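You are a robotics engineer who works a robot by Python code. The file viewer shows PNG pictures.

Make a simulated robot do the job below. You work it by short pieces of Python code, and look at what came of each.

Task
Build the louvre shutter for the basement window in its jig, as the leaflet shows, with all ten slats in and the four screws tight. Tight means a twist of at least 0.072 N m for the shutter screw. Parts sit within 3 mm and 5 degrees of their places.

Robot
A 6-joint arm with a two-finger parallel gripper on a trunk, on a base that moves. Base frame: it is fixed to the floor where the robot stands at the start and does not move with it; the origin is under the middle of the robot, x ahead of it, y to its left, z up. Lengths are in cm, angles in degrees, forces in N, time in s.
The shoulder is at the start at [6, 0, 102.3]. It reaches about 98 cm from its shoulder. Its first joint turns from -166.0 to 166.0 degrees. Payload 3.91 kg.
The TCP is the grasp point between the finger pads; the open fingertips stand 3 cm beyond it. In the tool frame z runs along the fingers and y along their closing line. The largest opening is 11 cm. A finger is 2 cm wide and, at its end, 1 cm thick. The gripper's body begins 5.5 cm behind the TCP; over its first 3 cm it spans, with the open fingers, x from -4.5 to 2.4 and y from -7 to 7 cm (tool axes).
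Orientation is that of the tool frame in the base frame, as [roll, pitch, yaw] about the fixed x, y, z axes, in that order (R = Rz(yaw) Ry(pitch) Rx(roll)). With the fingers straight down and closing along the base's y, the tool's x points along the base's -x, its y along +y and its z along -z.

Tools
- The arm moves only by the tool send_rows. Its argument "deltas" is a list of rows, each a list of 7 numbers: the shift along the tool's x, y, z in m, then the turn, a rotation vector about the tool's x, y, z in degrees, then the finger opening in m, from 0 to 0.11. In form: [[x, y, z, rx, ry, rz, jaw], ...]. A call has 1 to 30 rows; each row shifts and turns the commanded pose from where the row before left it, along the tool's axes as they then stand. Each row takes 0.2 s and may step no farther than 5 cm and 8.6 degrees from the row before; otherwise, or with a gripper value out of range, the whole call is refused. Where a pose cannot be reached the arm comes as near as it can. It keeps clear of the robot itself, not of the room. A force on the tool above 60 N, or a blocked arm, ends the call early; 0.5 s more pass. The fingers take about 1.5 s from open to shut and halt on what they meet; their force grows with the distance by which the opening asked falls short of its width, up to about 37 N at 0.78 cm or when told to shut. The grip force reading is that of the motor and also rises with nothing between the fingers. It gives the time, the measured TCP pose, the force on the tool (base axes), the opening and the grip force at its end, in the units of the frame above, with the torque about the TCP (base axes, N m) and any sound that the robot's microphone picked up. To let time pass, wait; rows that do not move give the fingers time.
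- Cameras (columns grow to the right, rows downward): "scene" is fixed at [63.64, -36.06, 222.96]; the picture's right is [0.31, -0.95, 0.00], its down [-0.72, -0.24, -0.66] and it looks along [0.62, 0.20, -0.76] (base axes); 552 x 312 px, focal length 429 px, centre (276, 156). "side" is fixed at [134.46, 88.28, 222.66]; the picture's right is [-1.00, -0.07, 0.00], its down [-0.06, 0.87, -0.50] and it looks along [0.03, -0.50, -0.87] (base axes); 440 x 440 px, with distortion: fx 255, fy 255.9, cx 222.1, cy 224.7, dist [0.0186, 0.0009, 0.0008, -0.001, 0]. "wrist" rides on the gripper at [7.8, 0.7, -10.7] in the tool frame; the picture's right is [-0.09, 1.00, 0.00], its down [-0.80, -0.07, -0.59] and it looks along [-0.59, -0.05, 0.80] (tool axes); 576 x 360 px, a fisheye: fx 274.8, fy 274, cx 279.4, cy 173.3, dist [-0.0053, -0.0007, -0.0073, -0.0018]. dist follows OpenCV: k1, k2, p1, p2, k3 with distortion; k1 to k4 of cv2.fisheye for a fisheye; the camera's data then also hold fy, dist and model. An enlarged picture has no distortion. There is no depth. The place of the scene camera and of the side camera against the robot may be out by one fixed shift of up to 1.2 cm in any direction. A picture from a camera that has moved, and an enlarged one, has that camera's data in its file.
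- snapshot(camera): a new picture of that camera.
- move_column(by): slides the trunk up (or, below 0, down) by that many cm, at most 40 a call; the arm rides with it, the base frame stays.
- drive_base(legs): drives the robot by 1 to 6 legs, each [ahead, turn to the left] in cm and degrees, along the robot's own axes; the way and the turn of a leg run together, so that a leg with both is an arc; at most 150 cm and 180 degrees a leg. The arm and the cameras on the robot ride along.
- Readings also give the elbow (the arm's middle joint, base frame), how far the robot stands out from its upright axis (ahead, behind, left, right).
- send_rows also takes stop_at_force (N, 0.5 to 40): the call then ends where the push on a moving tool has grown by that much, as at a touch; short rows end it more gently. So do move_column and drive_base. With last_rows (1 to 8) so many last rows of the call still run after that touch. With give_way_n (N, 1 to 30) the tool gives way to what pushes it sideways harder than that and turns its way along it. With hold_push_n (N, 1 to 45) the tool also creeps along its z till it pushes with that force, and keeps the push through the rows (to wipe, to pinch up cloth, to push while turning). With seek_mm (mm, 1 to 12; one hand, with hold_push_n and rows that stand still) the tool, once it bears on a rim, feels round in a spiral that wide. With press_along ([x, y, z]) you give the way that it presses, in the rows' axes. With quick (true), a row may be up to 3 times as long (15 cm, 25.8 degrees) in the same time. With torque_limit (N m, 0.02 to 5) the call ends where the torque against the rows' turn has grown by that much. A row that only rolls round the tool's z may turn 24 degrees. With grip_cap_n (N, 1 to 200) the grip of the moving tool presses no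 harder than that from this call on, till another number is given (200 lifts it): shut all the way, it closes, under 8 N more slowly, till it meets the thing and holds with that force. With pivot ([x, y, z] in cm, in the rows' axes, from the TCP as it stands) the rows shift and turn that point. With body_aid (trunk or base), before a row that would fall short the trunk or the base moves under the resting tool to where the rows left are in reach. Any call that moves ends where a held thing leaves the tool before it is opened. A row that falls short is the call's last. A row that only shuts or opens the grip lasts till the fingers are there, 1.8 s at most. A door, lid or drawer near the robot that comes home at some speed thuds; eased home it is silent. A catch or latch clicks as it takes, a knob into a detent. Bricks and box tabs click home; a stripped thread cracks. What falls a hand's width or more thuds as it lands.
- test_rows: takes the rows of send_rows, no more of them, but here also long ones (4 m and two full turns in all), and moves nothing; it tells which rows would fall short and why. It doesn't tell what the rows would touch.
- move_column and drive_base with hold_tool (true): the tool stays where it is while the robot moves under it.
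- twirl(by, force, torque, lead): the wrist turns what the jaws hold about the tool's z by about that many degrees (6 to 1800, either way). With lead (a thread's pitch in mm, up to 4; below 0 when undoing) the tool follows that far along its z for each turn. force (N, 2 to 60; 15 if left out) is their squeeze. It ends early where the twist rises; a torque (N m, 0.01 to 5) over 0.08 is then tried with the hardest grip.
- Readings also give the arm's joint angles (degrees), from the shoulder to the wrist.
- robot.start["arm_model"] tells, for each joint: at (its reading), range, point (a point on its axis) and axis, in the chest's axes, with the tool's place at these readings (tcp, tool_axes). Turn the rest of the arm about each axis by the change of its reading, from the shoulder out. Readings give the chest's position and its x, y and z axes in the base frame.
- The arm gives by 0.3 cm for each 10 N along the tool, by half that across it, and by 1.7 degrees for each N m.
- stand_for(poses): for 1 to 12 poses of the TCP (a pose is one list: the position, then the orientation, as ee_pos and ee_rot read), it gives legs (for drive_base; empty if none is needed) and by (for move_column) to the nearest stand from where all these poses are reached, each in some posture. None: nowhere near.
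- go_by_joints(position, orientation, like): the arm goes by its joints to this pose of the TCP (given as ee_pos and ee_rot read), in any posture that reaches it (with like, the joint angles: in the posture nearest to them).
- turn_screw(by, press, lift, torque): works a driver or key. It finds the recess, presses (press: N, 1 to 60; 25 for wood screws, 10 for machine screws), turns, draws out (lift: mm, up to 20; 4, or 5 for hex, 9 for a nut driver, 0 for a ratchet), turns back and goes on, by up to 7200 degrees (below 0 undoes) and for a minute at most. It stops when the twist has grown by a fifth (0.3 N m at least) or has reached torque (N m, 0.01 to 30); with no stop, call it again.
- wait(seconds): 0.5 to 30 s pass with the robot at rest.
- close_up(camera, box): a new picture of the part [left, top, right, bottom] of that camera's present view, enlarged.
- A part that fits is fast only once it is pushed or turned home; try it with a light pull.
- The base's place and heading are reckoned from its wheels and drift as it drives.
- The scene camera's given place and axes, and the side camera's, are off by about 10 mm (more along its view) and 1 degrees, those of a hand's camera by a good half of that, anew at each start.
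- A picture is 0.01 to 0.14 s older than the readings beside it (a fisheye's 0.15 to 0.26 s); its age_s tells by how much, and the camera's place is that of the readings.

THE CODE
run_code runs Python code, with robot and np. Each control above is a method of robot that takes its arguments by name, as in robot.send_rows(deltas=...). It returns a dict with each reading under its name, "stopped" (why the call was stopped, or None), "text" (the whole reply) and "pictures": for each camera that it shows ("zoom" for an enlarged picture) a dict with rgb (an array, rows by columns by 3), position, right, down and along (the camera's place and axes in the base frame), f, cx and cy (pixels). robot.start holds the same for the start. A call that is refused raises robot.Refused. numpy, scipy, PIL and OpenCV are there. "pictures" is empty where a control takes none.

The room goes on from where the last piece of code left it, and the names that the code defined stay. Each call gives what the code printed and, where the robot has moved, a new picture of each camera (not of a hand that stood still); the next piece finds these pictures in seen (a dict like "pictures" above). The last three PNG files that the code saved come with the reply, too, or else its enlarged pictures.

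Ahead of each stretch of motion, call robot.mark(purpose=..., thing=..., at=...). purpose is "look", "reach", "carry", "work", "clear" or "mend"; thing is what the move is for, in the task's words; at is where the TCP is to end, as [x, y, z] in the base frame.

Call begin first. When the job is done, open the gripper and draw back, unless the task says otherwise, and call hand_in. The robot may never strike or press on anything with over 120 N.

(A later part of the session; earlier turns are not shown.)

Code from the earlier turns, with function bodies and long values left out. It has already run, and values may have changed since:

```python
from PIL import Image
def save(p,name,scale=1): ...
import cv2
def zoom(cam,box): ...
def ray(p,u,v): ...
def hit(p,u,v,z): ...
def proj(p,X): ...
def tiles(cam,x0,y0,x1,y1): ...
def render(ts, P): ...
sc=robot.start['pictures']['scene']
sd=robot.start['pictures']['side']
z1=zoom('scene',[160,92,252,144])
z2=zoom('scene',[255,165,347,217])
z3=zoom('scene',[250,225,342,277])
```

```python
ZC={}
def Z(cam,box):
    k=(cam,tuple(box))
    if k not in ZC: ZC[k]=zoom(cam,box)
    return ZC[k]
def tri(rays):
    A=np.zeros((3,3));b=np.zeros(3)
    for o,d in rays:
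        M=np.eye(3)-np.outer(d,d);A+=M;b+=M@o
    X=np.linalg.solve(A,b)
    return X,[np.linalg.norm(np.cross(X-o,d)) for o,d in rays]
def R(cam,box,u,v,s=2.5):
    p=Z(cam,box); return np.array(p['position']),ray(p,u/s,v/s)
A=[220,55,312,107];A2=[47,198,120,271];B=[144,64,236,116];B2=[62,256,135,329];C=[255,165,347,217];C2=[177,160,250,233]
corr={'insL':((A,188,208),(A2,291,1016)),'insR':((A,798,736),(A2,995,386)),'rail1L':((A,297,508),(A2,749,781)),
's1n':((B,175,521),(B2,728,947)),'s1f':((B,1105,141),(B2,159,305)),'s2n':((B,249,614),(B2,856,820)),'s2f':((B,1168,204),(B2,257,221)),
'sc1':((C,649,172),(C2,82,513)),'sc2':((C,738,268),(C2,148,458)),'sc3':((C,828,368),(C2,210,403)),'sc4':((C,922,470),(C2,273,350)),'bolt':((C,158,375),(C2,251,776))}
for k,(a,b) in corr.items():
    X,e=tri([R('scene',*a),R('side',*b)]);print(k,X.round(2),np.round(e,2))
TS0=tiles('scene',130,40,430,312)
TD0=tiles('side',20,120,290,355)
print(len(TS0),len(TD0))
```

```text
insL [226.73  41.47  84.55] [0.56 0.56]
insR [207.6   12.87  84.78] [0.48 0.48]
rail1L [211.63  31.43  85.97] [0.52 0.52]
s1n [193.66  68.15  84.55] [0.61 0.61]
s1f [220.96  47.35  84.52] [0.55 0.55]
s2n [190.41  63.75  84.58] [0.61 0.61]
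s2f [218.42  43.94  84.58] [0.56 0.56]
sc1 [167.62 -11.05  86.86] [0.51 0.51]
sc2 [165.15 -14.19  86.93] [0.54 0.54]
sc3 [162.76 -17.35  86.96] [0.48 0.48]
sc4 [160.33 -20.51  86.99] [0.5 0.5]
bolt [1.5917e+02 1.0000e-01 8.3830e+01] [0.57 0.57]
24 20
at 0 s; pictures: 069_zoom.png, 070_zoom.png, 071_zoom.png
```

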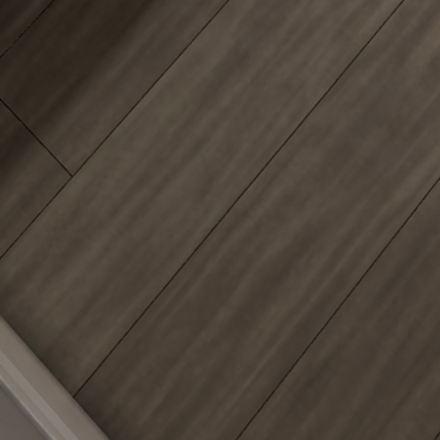

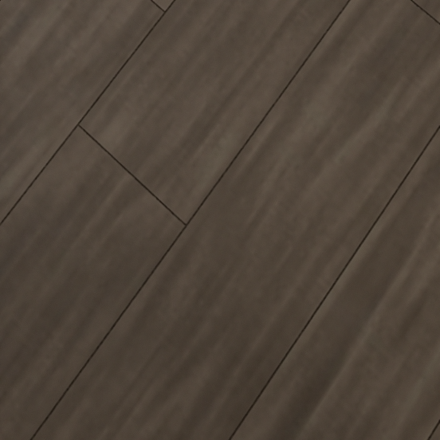

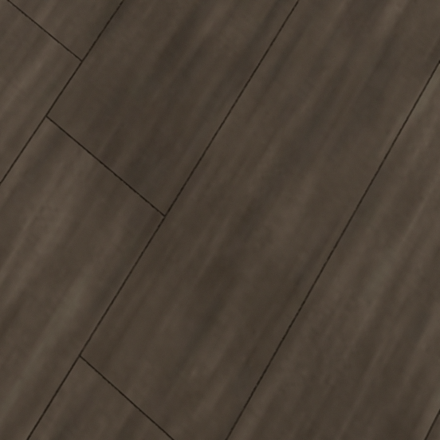

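```python
def ortho(ts,c,ang,w,h,z,res=12,grid=10,gain=1.3):
    # image up = direction ang ; image right = ang-90
    a=np.radians(ang);f=np.array([np.cos(a),np.sin(a),0]);r=np.array([np.sin(a),-np.cos(a),0])
    gx,gy=np.meshgrid((np.arange(int(w*res))+.5)/res-w/2,h/2-(np.arange(int(h*res))+.5)/res)
    P=np.array([c[0],c[1],z])+gx[...,None]*r+gy[...,None]*f
    im=np.clip(render(ts,P)*gain,0,255).astype(np.uint8).copy()
    if grid:
        for g in np.arange(-200,200,grid):
            x=int((g+w/2)*res);y=int((h/2-g)*res)
            if 0<=x<im.shape[1]: cv2.line(im,(x,0),(x,12),(255,255,0),1);cv2.putText(im,str(g),(x+2,22),0,.4,(255,255,0),1)
            if 0<=y<im.shape[0]: cv2.line(im,(0,y),(12,y),(255,255,0),1);cv2.putText(im,str(g),(12,y),0,.4,(255,255,0),1)
    return im
Image.fromarray(ortho(TS0,[180,10],-37.5,150,80,83.3,11)).save('a.png')
Image.fromarray(ortho(TD0,[180,10],-37.5,150,80,83.3,11)).save('b.png')
```

```text
at 0 s; pictures: a.png, b.png
```

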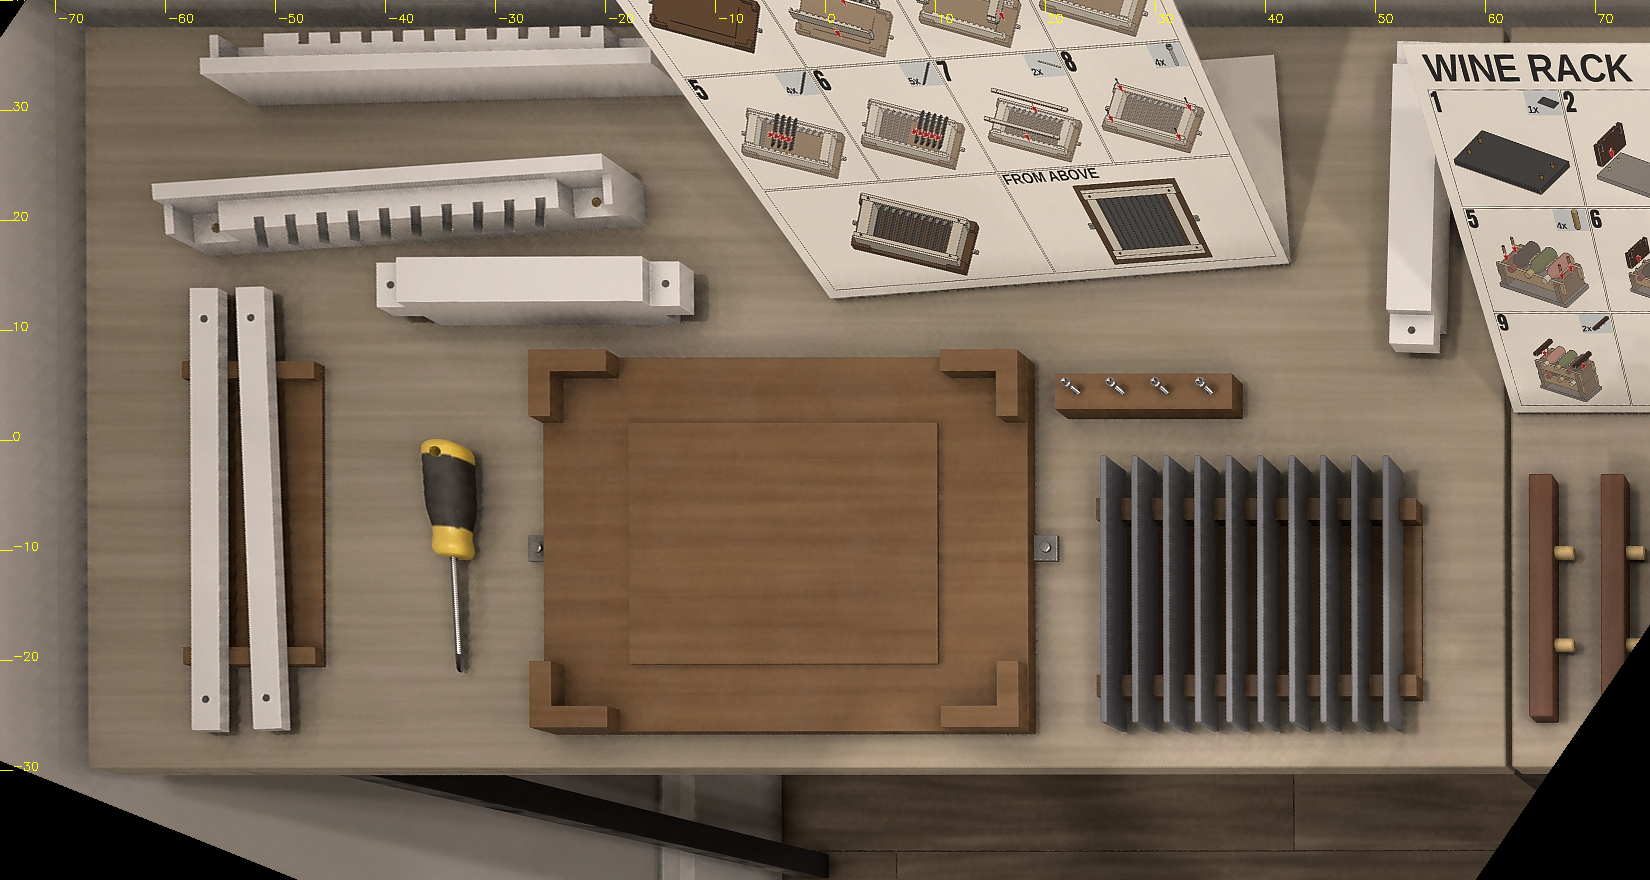

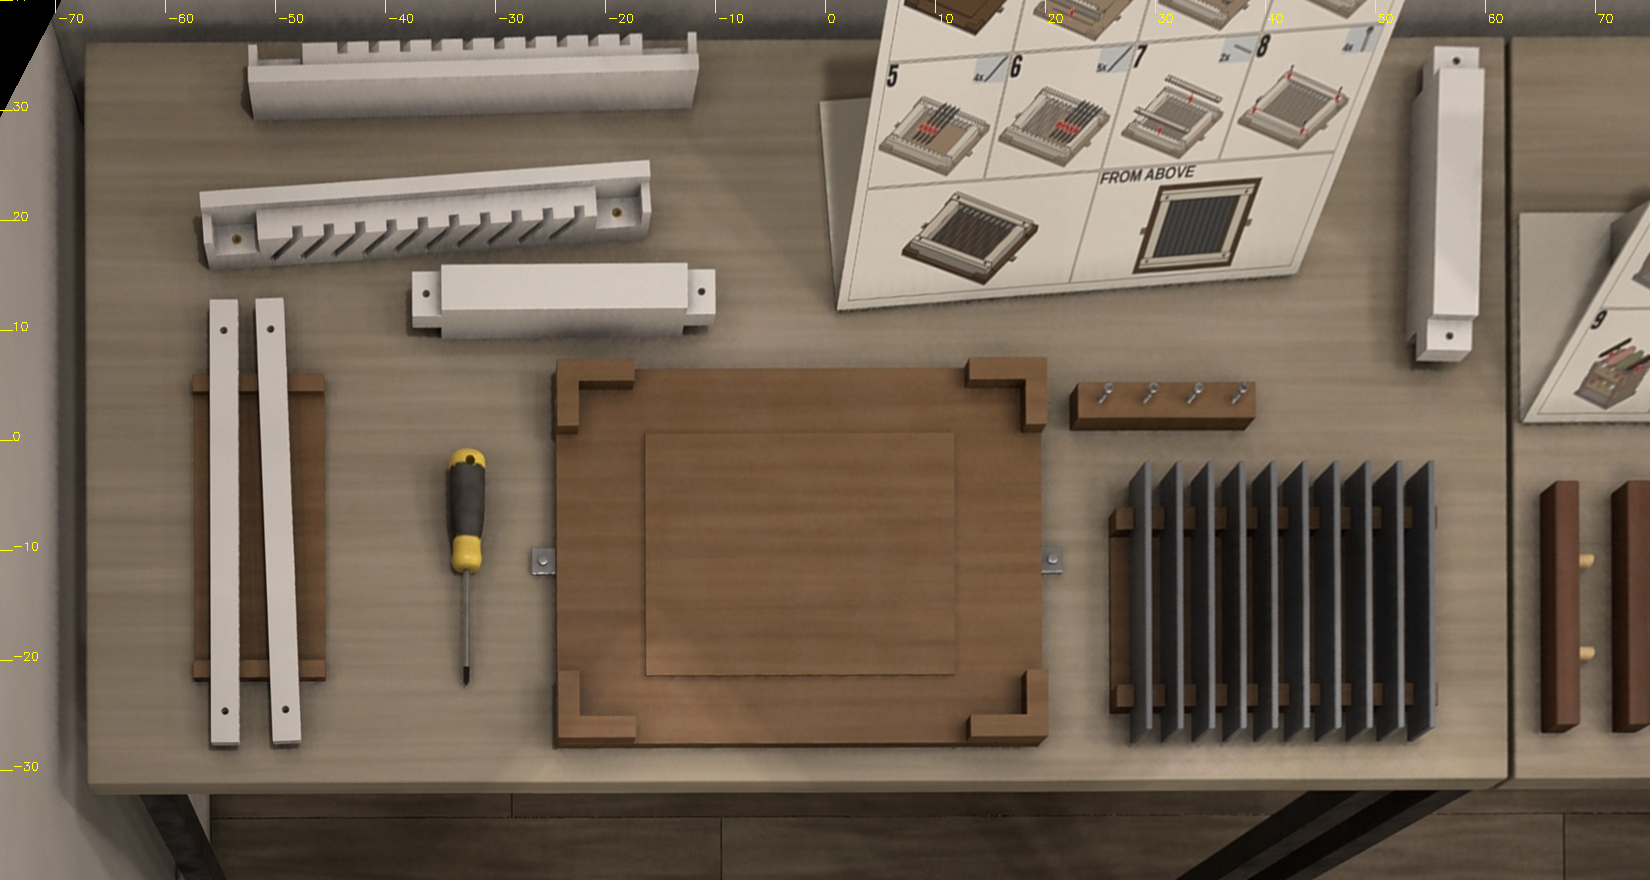

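```python
save(zoom('side',[330,190,440,300]),'a.png',2)
save(zoom('side',[367,100,440,173]),'b.png',2)
save(zoom('side',[70,170,290,390]),'c.png',2)
for k in ['ee_pos','ee_rot','joint angles','contact_force','wrist_torque','chest position','robot x, y, heading']: print(k,repr(robot.start[k]))
print({k:(v if k!='rgb' else v.shape) for k,v in robot.start['pictures']['wrist'].items()})
import time
print([m for m in dir(robot) if not m.startswith('_')])
```

```text
ee_pos [38.76, -29.34, 111.97]
ee_rot [179.9, 0.0, -179.9]
joint angles [41.7, 5.9, 0.0, 104.3, 0.0, 69.8, -41.7]
contact_force [0.0, 0.0, 0.6]
wrist_torque [0.01, -0.02, -0.01]
chest position [0.14, -0.04, 102.33]
robot x, y, heading [0.42, -0.27, 0.1]
{'position': array([ 31.  , -28.54, 122.73]), 'right': array([8.94e-02, 9.96e-01, 1.00e-04]), 'down': array([ 0.8013, -0.072 ,  0.594 ]), 'along': array([ 0.5916, -0.053 , -0.8045]), 'f': 274.8, 'cx': 279.4, 'cy': 173.3, 'fy': 274.0, 'dist': array([-0.0053, -0.0007, -0.0073, -0.0018]), 'model': 'fisheye', 'age_s': 0.214, 'rgb': (360, 576, 3)}
['Refused', 'start']
at 0 s; pictures: a.png, b.png, c.png
```

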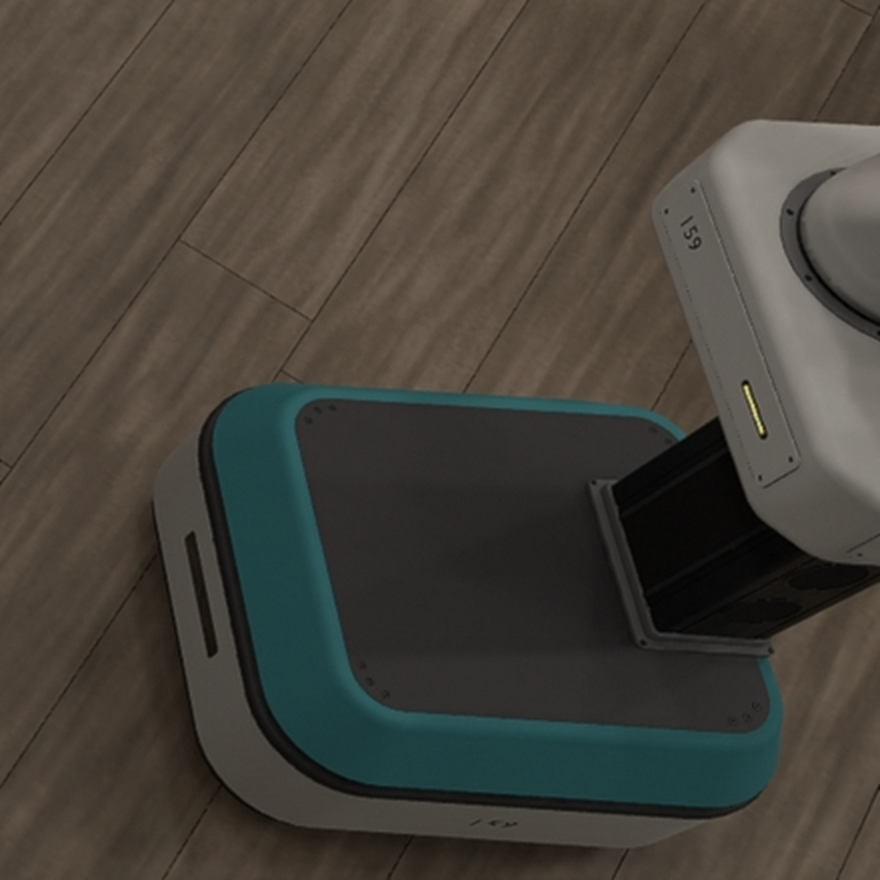

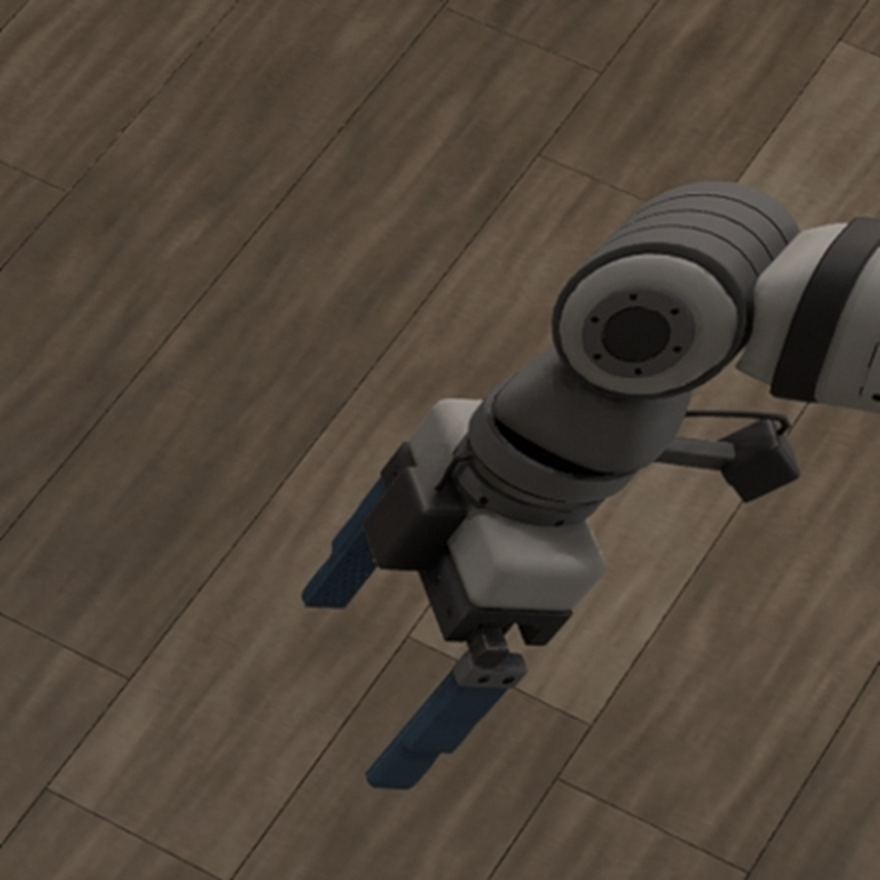

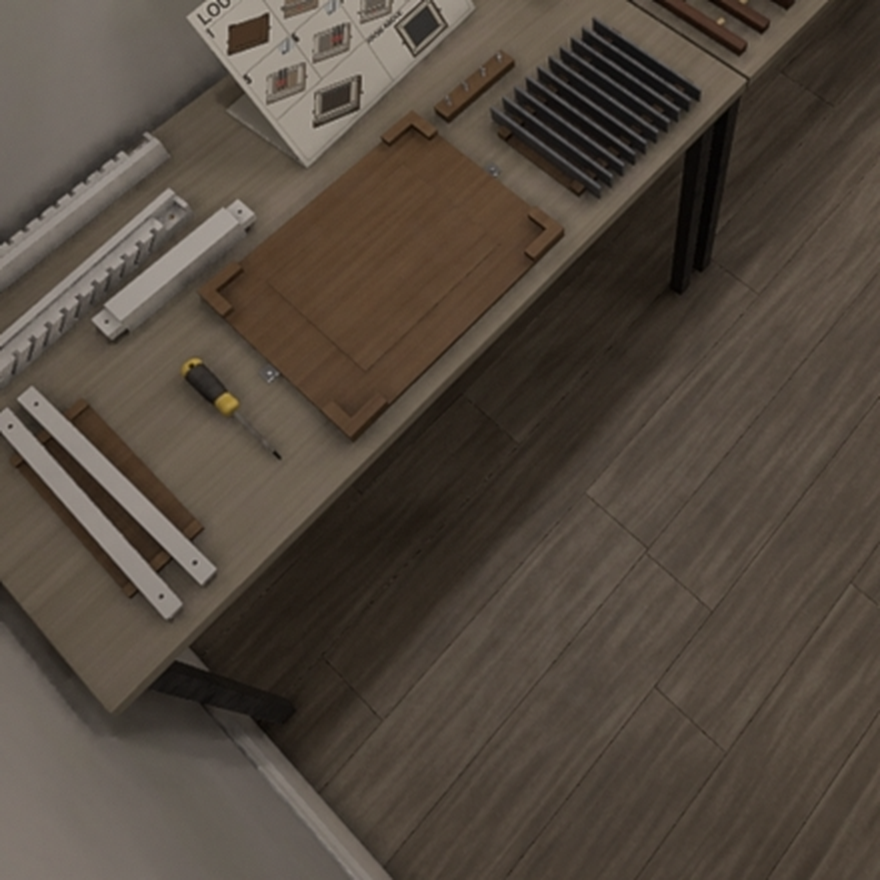

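```python
p=Z('side',[330,190,440,300])
for n,(u,v),zs in [('chest top fr',(745,122),[86.3]),('chest top fl',(850,560),[86.3]),('chest bottom fr',(655,205),[72,75,78]),('chest bottom fl',(775,520),[72,75,78]),('col fr',(612,492),[20,25,30]),('col fl',(648,628),[20,25,30]),('col bl',(770,637),[20,25,30]),('base front r',(152,500),[3]),('base front l',(215,785),[3]),('deck fr',(298,402),[20,25,30]),('deck fl',(375,715),[20,25,30])]:
    print(n,[hit(p,u/2,v/2,z).round(1).tolist() for z in zs])
def mosaic(ts,base,box,k=6):
    x0,y0,x1,y1=box
    f=base['f']*k; cx=(base['cx']-x0)*k; cy=(base['cy']-y0)*k
    W,H=int((x1-x0)*k),int((y1-y0)*k)
    acc=np.zeros((H,W,3),np.float32);wt=np.zeros((H,W),np.float32)
    gx,gy=np.meshgrid(np.arange(W)+.5,np.arange(H)+.5)
    for t in ts:
        u=((gx-cx)/f*t['f']+t['cx']-.5).astype(np.float32); v=((gy-cy)/f*t['f']+t['cy']-.5).astype(np.float32)
        h,w=t['rgb'].shape[:2]
        ww=np.clip(np.minimum(np.minimum(u-1,w-2-u),np.minimum(v-1,h-2-v)),0,15)
        ys,xs=np.where(ww>0)
        if len(ys)==0: continue
        s=(slice(ys.min(),ys.max()+1),slice(xs.min(),xs.max()+1))
        acc[s]+=cv2.remap(t['rgb'].astype(np.float32),u[s],v[s],cv2.INTER_CUBIC)*ww[s][...,None];wt[s]+=ww[s]
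    return dict(rgb=acc/np.maximum(wt,1e-6)[...,None],f=f,cx=cx,cy=cy,position=np.array(base['position']),right=np.array(ts[0]['right']),down=np.array(ts[0]['down']),along=np.array(ts[0]['along']))
print([ (t['f'],t['cx'],t['cy']) for t in TS0[:3]],[ (t['f'],t['cx'],t['cy']) for t in TD0[:6]], sc['f'],sd['f'],sd['cx'],sd['cy'])
MS0=mosaic(TS0,sc,[130,40,430,312]); MD0=mosaic(TD0,sd,[20,120,290,355])
save(MS0,'a.png',.6)
```

```text
chest top fr [[12.5, -12.4, 86.3]]
chest top fl [[17.0, 25.3, 86.3]]
chest bottom fr [[10.2, -13.7, 72.0], [12.6, -11.6, 75.0], [15.1, -9.6, 78.0]]
chest bottom fl [[9.5, 15.7, 72.0], [12.0, 17.1, 75.0], [14.5, 18.5, 78.0]]
col fr [[-17.3, -11.6, 20.0], [-13.5, -9.1, 25.0], [-9.8, -6.6, 30.0]]
col fl [[-16.6, 3.8, 20.0], [-12.9, 5.9, 25.0], [-9.1, 8.0, 30.0]]
col bl [[-28.9, 4.0, 20.0], [-24.8, 6.1, 25.0], [-20.8, 8.1, 30.0]]
base front r [[23.5, -15.4, 3.0]]
base front l [[22.7, 18.0, 3.0]]
deck fr [[14.0, -20.3, 20.0], [17.0, -17.6, 25.0], [20.0, -14.9, 30.0]]
deck fl [[13.8, 15.1, 20.0], [16.7, 16.9, 25.0], [19.7, 18.7, 30.0]]
[(2571.6, 876.0, 696.0), (2571.6, 360.0, 696.0), (2571.6, -156.0, 696.0)] [(1551.5, 1215.4, 630.2), (1548.1, 814.5, 630.8), (1539.4, 410.2, 629.2), (1537.8, 6.7, 629.1), (1546.3, -399.1, 631.0), (1551.5, 1216.1, 227.5)] 428.6 255.0 222.1 224.7
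at 0 s; pictures: a.png
```

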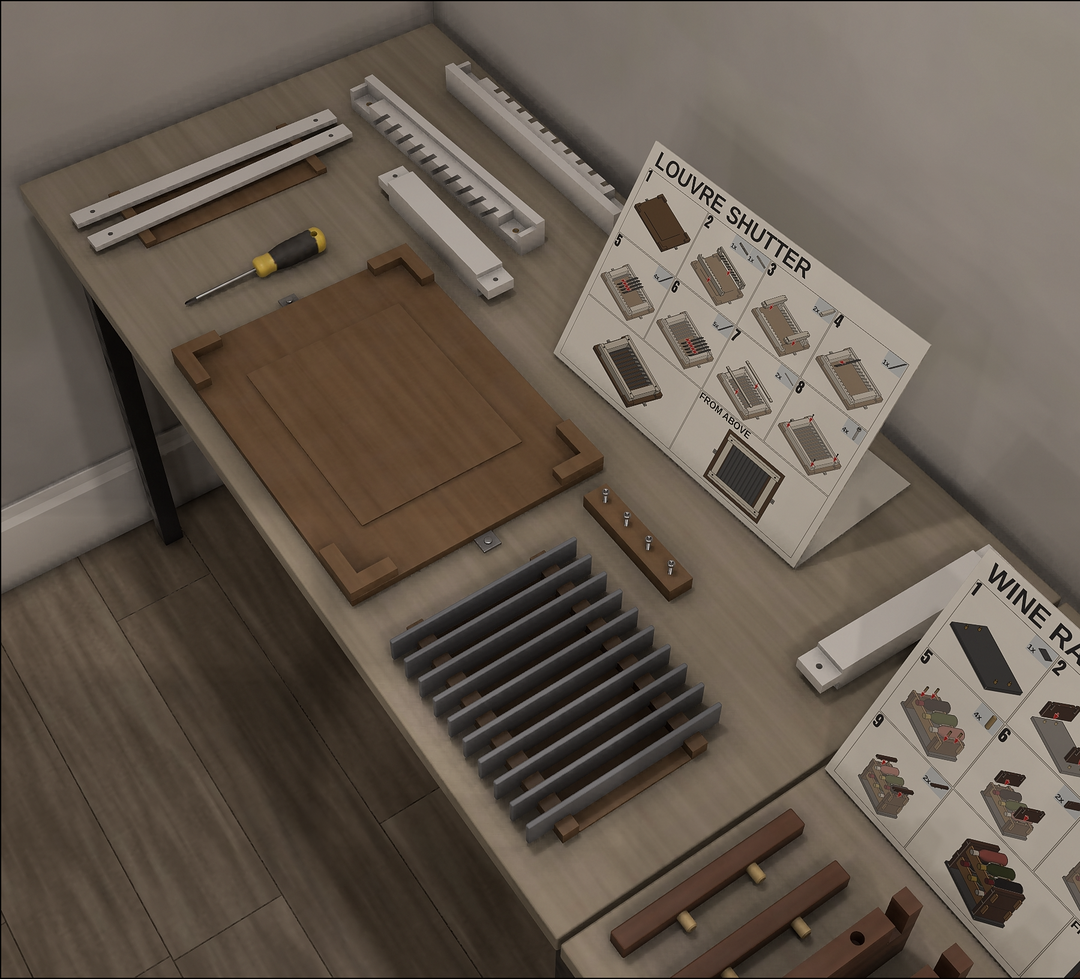

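```python
lib=r'''
import numpy as np, cv2
from PIL import Image
from scipy.spatial.transform import Rotation as Rot
from scipy.optimize import least_squares
from scipy.ndimage import map_coordinates, gaussian_filter
def T6(p):
    T=np.eye(4);T[:3,:3]=Rot.from_euler('xyz',p[3:6],degrees=True).as_matrix();T[:3,3]=p[:3];return T
def P6(T): return np.r_[T[:3,3],Rot.from_matrix(T[:3,:3]).as_euler('xyz',degrees=True)]
def Tv(p):
    T=np.eye(4);T[:3,:3]=Rot.from_rotvec(np.radians(p[3:6])).as_matrix();T[:3,3]=p[:3];return T
def V6(T): return np.r_[T[:3,3],np.degrees(Rot.from_matrix(T[:3,:3]).as_rotvec())]
inv=np.linalg.inv
def tr(T,X): return np.asarray(X,float)@T[:3,:3].T+T[:3,3]
def camT(p):
    M=np.stack([p['right'],p['down'],p['along']],1);U,_,V=np.linalg.svd(M);T=np.eye(4);T[:3,:3]=U@V;T[:3,3]=p['position'];return T
def pj(p,Tc,X):
    Y=(np.asarray(X,float)-Tc[:3,3])@Tc[:3,:3]
    if p.get('model')=='fisheye':
        r=np.hypot(Y[...,0],Y[...,1]);th=np.arctan2(r,Y[...,2]);k=p['dist']
        td=th*(1+k[0]*th**2+k[1]*th**4+k[2]*th**6+k[3]*th**8)/np.maximum(r,1e-9)
        return np.stack([p['cx']+p['f']*Y[...,0]*td,p['cy']+p['fy']*Y[...,1]*td],-1)
    z=np.where(Y[...,2]>1e-3,Y[...,2],1e-3)
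    return np.stack([p['cx']+p['f']*Y[...,0]/z,p['cy']+p.get('fy',p['f'])*Y[...,1]/z],-1)
def rays(p,Tc,uv):
    uv=np.asarray(uv,float);x=(uv[...,0]-p['cx'])/p['f'];y=(uv[...,1]-p['cy'])/p.get('fy',p['f'])
    if p.get('model')=='fisheye':
        td=np.hypot(x,y);th=td.copy();k=p['dist']
        for _ in range(15): th=td/(1+k[0]*th**2+k[1]*th**4+k[2]*th**6+k[3]*th**8)
        s=np.sin(th)/np.maximum(td,1e-9);d=np.stack([x*s,y*s,np.cos(th)],-1)
    else: d=np.stack([x,y,np.ones_like(x)],-1)
    d=d@Tc[:3,:3].T;return d/np.linalg.norm(d,axis=-1,keepdims=True)
def hitz(p,Tc,uv,z,ax=2):
    d=rays(p,Tc,uv);o=Tc[:3,3];return o+d*((z-o[ax])/d[...,ax])[...,None]
# solids: prisms with 8 vertices (bottom ring 0-3, top ring 4-7)
ED=[(0,1),(1,2),(2,3),(3,0),(4,5),(5,6),(6,7),(7,4),(0,4),(1,5),(2,6),(3,7)]
FA=[(0,1,2,3),(4,5,6,7),(0,1,5,4),(1,2,6,5),(2,3,7,6),(3,0,4,7)]
def box(x0,x1,y0,y1,z0,z1):
    return np.array([[x0,y0,z0],[x1,y0,z0],[x1,y1,z0],[x0,y1,z0],[x0,y0,z1],[x1,y0,z1],[x1,y1,z1],[x0,y1,z1]],float)
def planes(V):
    c=V.mean(0);N=[];D=[]
    for f in FA:
        q=V[list(f)];n=np.cross(q[2]-q[0],q[3]-q[1]);l=np.linalg.norm(n)
        if l<1e-9: continue
        n/=l
        if n@(q.mean(0)-c)<0:n=-n
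        N.append(n);D.append(n@q.mean(0))
    return np.array(N),np.array(D)
def cast(S,o,d):
    best=np.full(len(d),1e9);nn=np.zeros((len(d),3));ii=np.full(len(d),-1)
    for i,V in enumerate(S):
        N,D=planes(V);den=d@N.T;num=D-N@o
        with np.errstate(divide='ignore',invalid='ignore'): t=num/den
        tin=np.where(den<0,t,-1e9);tout=np.where(den>0,t,1e9)
        k=tin.argmax(1);a=tin.max(1);b=tout.min(1)
        m=(a<b)&(a>0)&(a<best-1e-6)
        best[m]=a[m];nn[m]=N[k[m]];ii[m]=i
    return best,nn,ii
def samples(S,p,Tc,occ=(),step=6,use=None,clear=2.5):
    I=[]
    H,W=p['rgb'].shape[:2]
    for i,V in enumerate(S):
        if use is not None and i not in use: continue
        uv=pj(p,Tc,V)
        for a,b in ED:
            L=np.linalg.norm(uv[a]-uv[b])
            if L<7: continue
            n=int(min(max(1,(L-6)/step),250))
            for t in (min(3/L,.3)+(1-2*min(3/L,.3))*(np.arange(n)+.5)/n): I.append((i,a,b,t))
    I=np.array(I);S=np.array(S)
    if len(I)==0: return np.zeros((0,4)),np.zeros((0,2)),np.zeros((0,2))
    X=pts(S,I);uv=pj(p,Tc,X);I2=I.copy();I2[:,3]+=1e-3;tg=pj(p,Tc,pts(S,I2))-uv
    tg/=np.linalg.norm(tg,axis=1,keepdims=True)+1e-12;n=np.stack([-tg[:,1],tg[:,0]],1)
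    ok=(uv[:,0]>6)&(uv[:,0]<W-6)&(uv[:,1]>6)&(uv[:,1]<H-6)&(((X-Tc[:3,3])@Tc[:3,2]>1))
    I,X,uv,n=I[ok],X[ok],uv[ok],n[ok]
    if len(I)==0: return I,uv,n
    al=list(S)+list(occ);o=Tc[:3,3];dist=np.linalg.norm(X-o,axis=1)
    t1,n1,i1=cast(al,o,rays(p,Tc,uv+.1*n));t2,n2,i2=cast(al,o,rays(p,Tc,uv-.1*n))
    tol=dist/p['f']*2.5
    ok=((abs(t1-dist)<tol)|(abs(t2-dist)<tol))&(np.minimum(t1,t2)>dist-tol)&(((n1*n2).sum(1)<.95)|(abs(t1-t2)>2*tol))
    if clear:
        t3,n3,i3=cast(al,o,rays(p,Tc,uv+clear*n));t4,n4,i4=cast(al,o,rays(p,Tc,uv-clear*n))
        ok&=(((n1*n3).sum(1)>.95)|((t1>1e8)&(t3>1e8)))&(((n2*n4).sum(1)>.95)|((t2>1e8)&(t4>1e8)))
    return I[ok],uv[ok],n[ok]
def pts(S,I):
    S=np.asarray(S);i=I[:,0].astype(int);t=I[:,3:4];return S[i,I[:,1].astype(int)]*(1-t)+S[i,I[:,2].astype(int)]*t
def findedge(p,uv,n,rng=3,thr=4,sig=.7):
    key='g%g'%sig
    if key not in p: p[key]=np.stack([gaussian_filter(p['rgb'][...,c].astype(np.float32),sig) for c in range(3)],-1)
    s=np.arange(-rng-1,rng+1.01,.25);tg=np.stack([n[:,1],-n[:,0]],1);prof=0
    for o in (-2,-1,0,1,2):
        q=uv[:,None]+n[:,None]*s[None,:,None]+tg[:,None]*o-.5
        prof=prof+np.stack([map_coordinates(p[key][...,c],[q[...,1],q[...,0]],order=1,mode='nearest') for c in range(3)],-1)/5
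    g=np.sqrt(((prof[:,4:]-prof[:,:-4])**2).mean(-1));s=s[2:-2]
    loc=np.zeros_like(g,bool);loc[:,1:-1]=(g[:,1:-1]>=g[:,:-2])&(g[:,1:-1]>g[:,2:])
    sco=np.where(loc,np.sqrt(g)*np.exp(-.5*(s/(rng*.9))**2),0);k=sco.argmax(1);r=np.arange(len(k));gm=g[r,k]
    w=np.where(abs(s[None]-s[k][:,None])<=1.01,np.clip(g-.7*gm[:,None],0,None),0)
    off=(w*s).sum(1)/np.maximum(w.sum(1),1e-9)
    return off,(gm>thr)&(sco.max(1)>0),gm
def fit(model,x0,views,sig,rngs=(5,3,2,1.5),step=6,occ=(),use=None,thr=3.5,verbose=True,extra=None,fs=.4,prior=None):
    # model(x)->solids ; views: list of (pic, Tc or fn(x))
    x=np.array(x0,float);sig=np.array(sig,float);fr=sig>0;xp=x.copy() if prior is None else np.array(prior,float)
    gT=lambda T,x: T(x) if callable(T) else T
    for rng in rngs:
        S=model(x);obs=[]
        for p,T in views:
            I,uv,n=samples(S,p,gT(T,x),occ,step,use)
            if len(I)==0: obs.append((I,uv,n,np.zeros(0),0));continue
            off,ok,gm=findedge(p,uv,n,rng,thr)
            obs.append((I[ok],(uv+n*off[:,None])[ok],n[ok],np.clip(gm[ok]/10,.3,1)**.5*p.get('w',1),len(I)))
        def res(y,raw=False):
            xx=x.copy();xx[fr]=y;S=np.array(model(xx));r=[]
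            for (p,T),(I,q,n,w,_) in zip(views,obs):
                r.append(((pj(p,gT(T,xx),pts(S,I))-q)*n).sum(1)*(1 if raw else w) if len(I) else np.zeros(0))
            if raw: return r
            if extra: r.append(extra(xx))
            return np.concatenate(r)
        y=x[fr].copy();c=max(fs,rng*.25)
        for it in range(7):
            r=res(y)
            if it in(0,3): J=np.stack([(res(y+np.eye(len(y))[j]*1e-4)-r)/1e-4 for j in range(len(y))],1)
            w=1/(1+(r/c)**2)/.5**2
            if extra: w[-len(extra(x)):]=1
            Hs=J.T@(J*w[:,None])+np.diag(1/sig[fr]**2)
            y=y-np.linalg.solve(Hs,J.T@(w*r)+(y-xp[fr])/sig[fr]**2)
        rr=res(y,True);x[fr]=y
    sd=np.zeros(len(x));sd[fr]=np.sqrt(np.diag(inv(Hs)))
    info=[(o[4],int((abs(r)<.7).sum()),round(float(np.median(abs(r))),2) if len(r) else None) for o,r in zip(obs,rr)]
    if verbose: print('  (samples, inliers, med):',info)
    fit.info=info;fit.obs=obs;fit.rr=rr
    return x,sd
def overlay(p,Tc,S,occ=(),k=2,gain=1.3,crop=True,pad=25,col=(255,0,0),step=4,use=None):
    I,uv,n=samples(S,p,Tc,occ,step,use,clear=0);H,W=p['rgb'].shape[:2]
    x0,y0,x1,y1=0,0,W,H
    if crop is True and len(uv): x0,y0=np.maximum(uv.min(0)-pad,0).astype(int);x1,y1=np.minimum(uv.max(0)+pad,[W,H]).astype(int)
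    elif crop is not True and crop: x0,y0,x1,y1=crop
    im=cv2.resize(np.clip(p['rgb'][y0:y1,x0:x1].astype(np.float32)*gain,0,255).astype(np.uint8),None,fx=k,fy=k,interpolation=cv2.INTER_CUBIC)
    for q in uv: cv2.circle(im,(int(((q[0]-x0)*k-.5)*16),int(((q[1]-y0)*k-.5)*16)),11,col,-1,cv2.LINE_AA,4)
    return im
def sv(im,n): Image.fromarray(im).save(n)
def ortho2(p,Tc,T,x0,x1,y0,y1,res=30,gain=1.3,grid=1):
    gx,gy=np.meshgrid(x0+(np.arange(int((x1-x0)*res))+.5)/res,y1-(np.arange(int((y1-y0)*res))+.5)/res)
    uv=(pj(p,Tc,tr(T,np.stack([gx,gy,0*gx],-1)))-.5).astype(np.float32)
    im=np.clip(cv2.remap(p['rgb'].astype(np.float32),uv[...,0],uv[...,1],cv2.INTER_CUBIC)*gain,0,255).astype(np.uint8)
    if grid:
        for g in np.arange(np.ceil(x0/grid)*grid,x1,grid):
            x=int((g-x0)*res);cv2.line(im,(x,0),(x,8),(255,255,0),1);cv2.putText(im,'%g'%round(g,2),(x-4,20),0,.35,(255,255,0),1)
        for g in np.arange(np.ceil(y0/grid)*grid,y1,grid):
            y=int((y1-g)*res);cv2.line(im,(0,y),(8,y),(255,255,0),1);cv2.putText(im,'%g'%round(g,2),(9,y+4),0,.35,(255,255,0),1)
    return im
'''
open('lib.py','w').write(lib)
sd_pic=sd; sc_pic=sc
exec(lib)
np.set_printoptions(precision=3,suppress=True,linewidth=160)
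TWJ=T6([173.25,18.45,83.3,0,0,-127.5])   # jig frame in the base frame (first guess)
CS=inv(TWJ)@camT(MS0); CD=inv(TWJ)@camT(MD0)
CS[:3,3]+=[0.2,-0.55,0]; CD[:3,3]+=[-0.1,0.55,0]
def jigmodel(g):
    a,b,h0,h1,w,lx,ly,c,d,h2,wy=g[:11]
    S=[box(-a,a,-b,b,0,h0),box(-c,c,-d,d,h0,h2)]
    for sx in(-1,1):
        for sy in(-1,1):
            S+= [box(sx*a,sx*(a-lx),sy*b,sy*(b-wy),h0,h1),box(sx*a,sx*(a-w),sy*(b-wy),sy*(b-ly),h0,h1)]
    return S
g0=[22.1,17,1.2,2.4,2,7,6,14.1,11,1.45,2]
S=jigmodel(g0)
sv(overlay(MS0,CS,S),'a.png');sv(overlay(MD0,CD,S),'b.png')
```

```text
at 0 s; pictures: a.png, b.png
```

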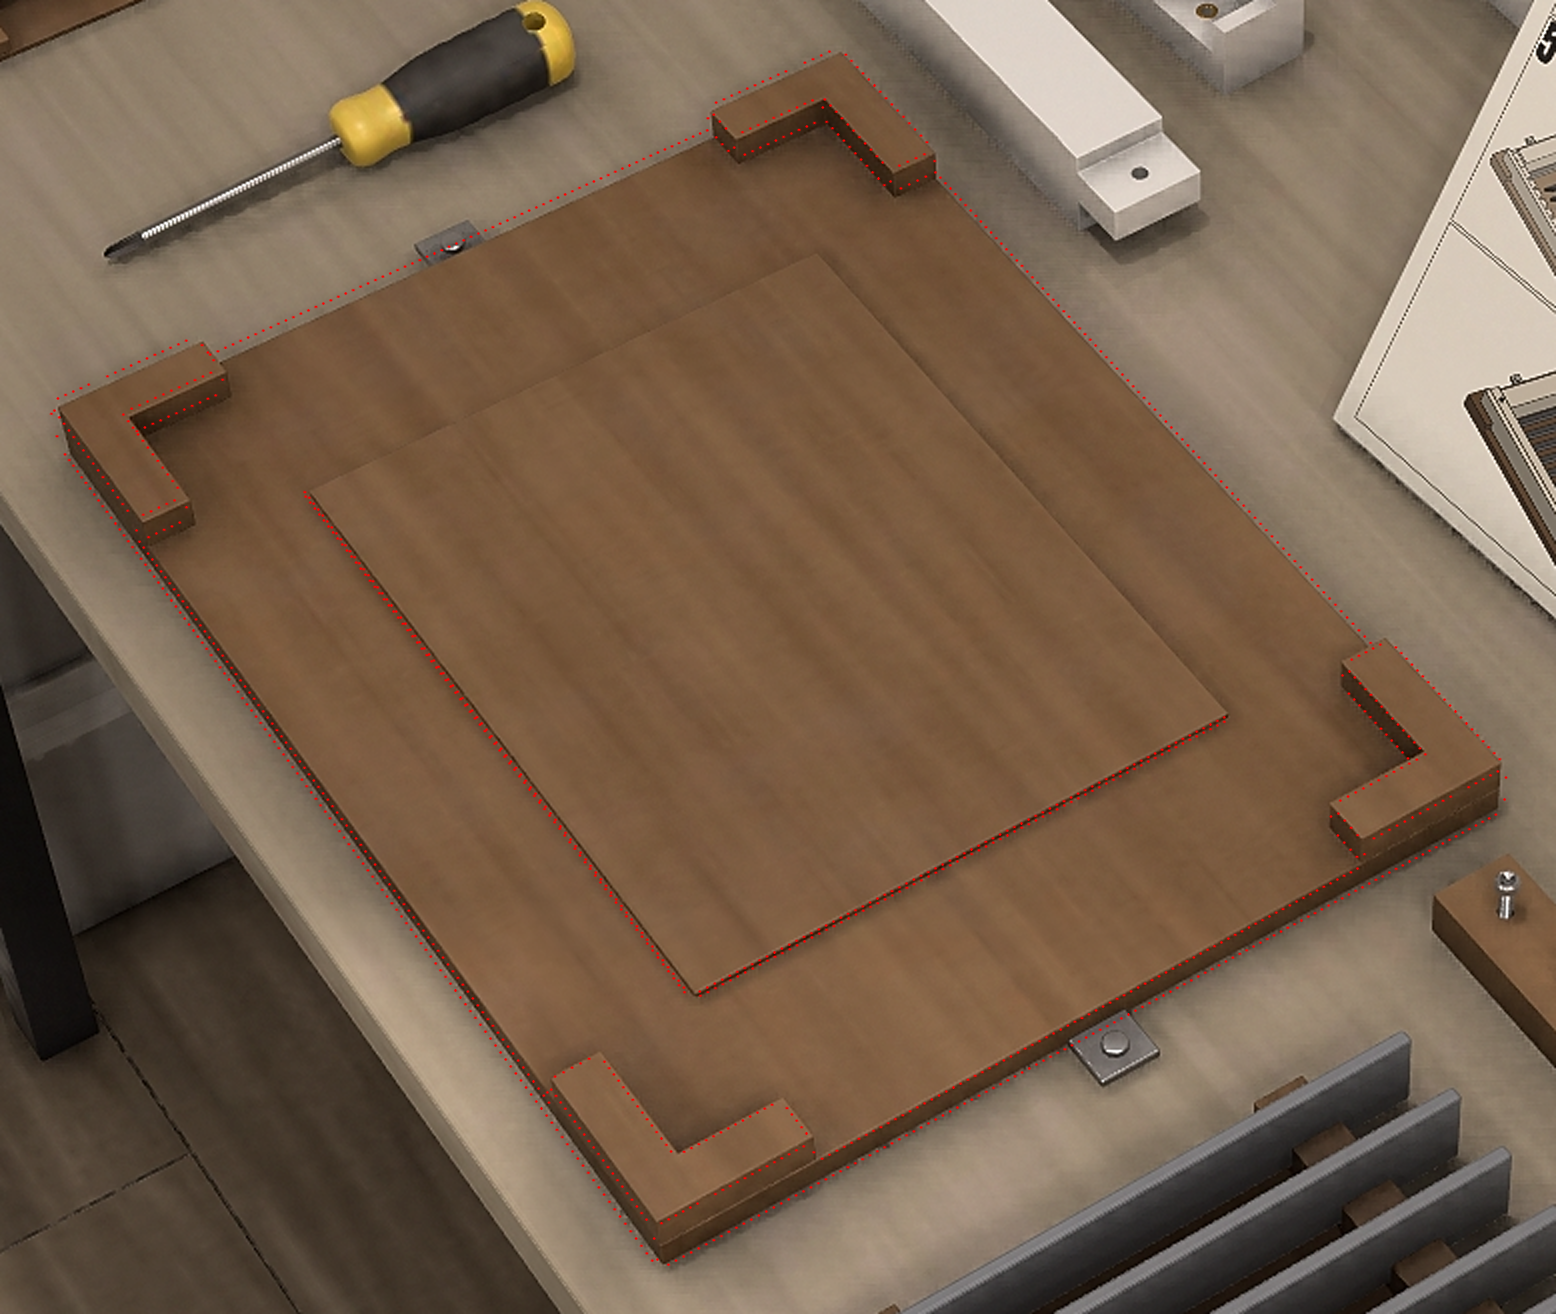

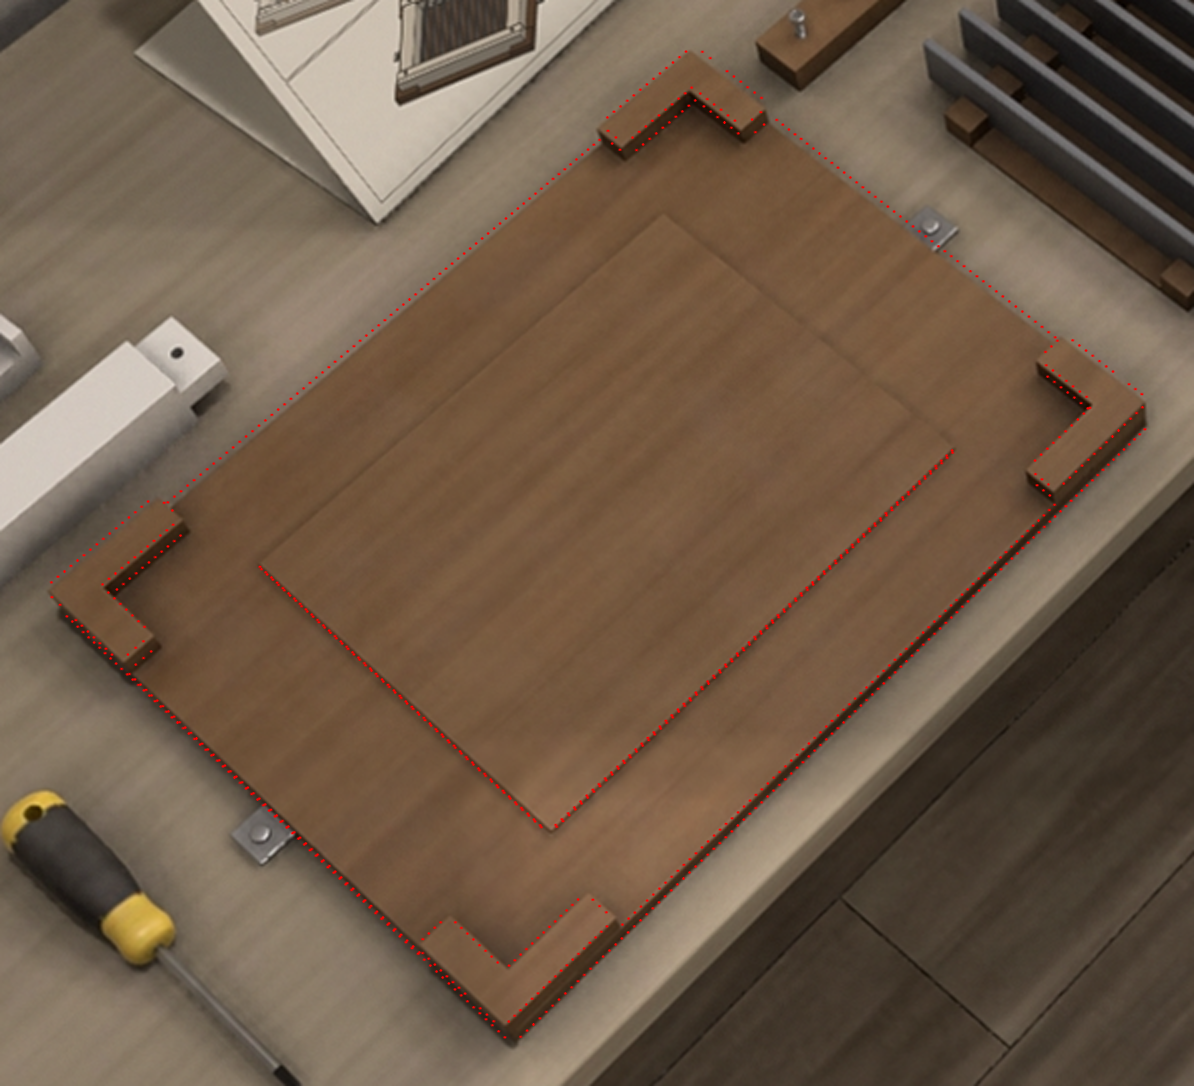

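```python
g0=[21.9,16.9,1.0,2.5,1.8,7,6,14.1,11,1.25,1.8]
x0=np.r_[g0,np.zeros(12)]
sig=np.r_[[.3]*11,[1,1,1,1,1,1]*2]
x,s=fit(jigmodel,x0,[(MS0,lambda x:Tv(x[11:17])@CS),(MD0,lambda x:Tv(x[17:23])@CD)],sig,rngs=(5,4,3,2,1.5),thr=2)
print(x,s)
CS1=Tv(x[11:17])@CS;CD1=Tv(x[17:23])@CD;g1=x[:11]
print(P6(CS),P6(CS1),P6(CD),P6(CD1))
print(np.linalg.norm(CS1[:3,3]-CD1[:3,3]),np.linalg.norm(sc_pic['position']-sd_pic['position']))
sv(overlay(MS0,CS1,jigmodel(g1)),'a.png')
for k,(a,b) in corr.items():
    rr=[]
    for cam,T,q in(('scene',CS1,a),('side',CD1,b)):
        rr.append((T[:3,3],rays(Z(cam,q[0]),T,np.array(q[1:])/2.5)))
    X,e=tri(rr);print(k,X.round(2),np.round(e,2))
```

```text
(samples, inliers, med): [(595, 584, 0.07), (342, 339, 0.1)]
[21.858 16.887  1.097  2.484  1.926  6.934  5.937 14.1   11.     1.25   1.916  0.098 -0.163  0.312 -0.149 -0.085 -0.07   0.152  0.218 -0.192  0.049 -0.019
 -0.185] [0.084 0.064 0.01  0.013 0.011 0.029 0.025 0.3   0.3   0.3   0.009 0.417 0.206 0.532 0.034 0.056 0.021 0.122 0.276 0.529 0.091 0.075 0.034]
[ 110.172  -54.326  139.66  -139.071   -0.      55.661] [ 109.996  -54.261  140.276 -139.226    0.074   55.591] [ -31.886  -72.734  139.36  -150.213   -0.002  -48.698] [ -32.015  -72.532  139.095 -150.166    0.023  -48.883]
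143.18660506264644 143.09436746427164
insL [-50.49  28.16   1.78] [0.02 0.02]
insR [-16.37  30.48   1.79] [0.03 0.03]
rail1L [-33.48  22.35   3.09] [0.01 0.01]
s1n [-51.63 -14.14   1.78] [0.03 0.03]
s1f [-51.64  20.04   1.76] [0. 0.]
s2n [-46.2  -14.03   1.79] [0.02 0.02]
s2f [-47.44  20.1    1.8 ] [0. 0.]
sc1 [26.77 13.44  3.61] [0. 0.]
sc2 [30.77 13.41  3.66] [0.04 0.04]
sc3 [34.73 13.43  3.67] [0.01 0.01]
sc4 [38.72 13.43  3.66] [0.01 0.01]
bolt [23.05 -0.05  0.6 ] [0.02 0.02]
at 0 s; pictures: a.png
```

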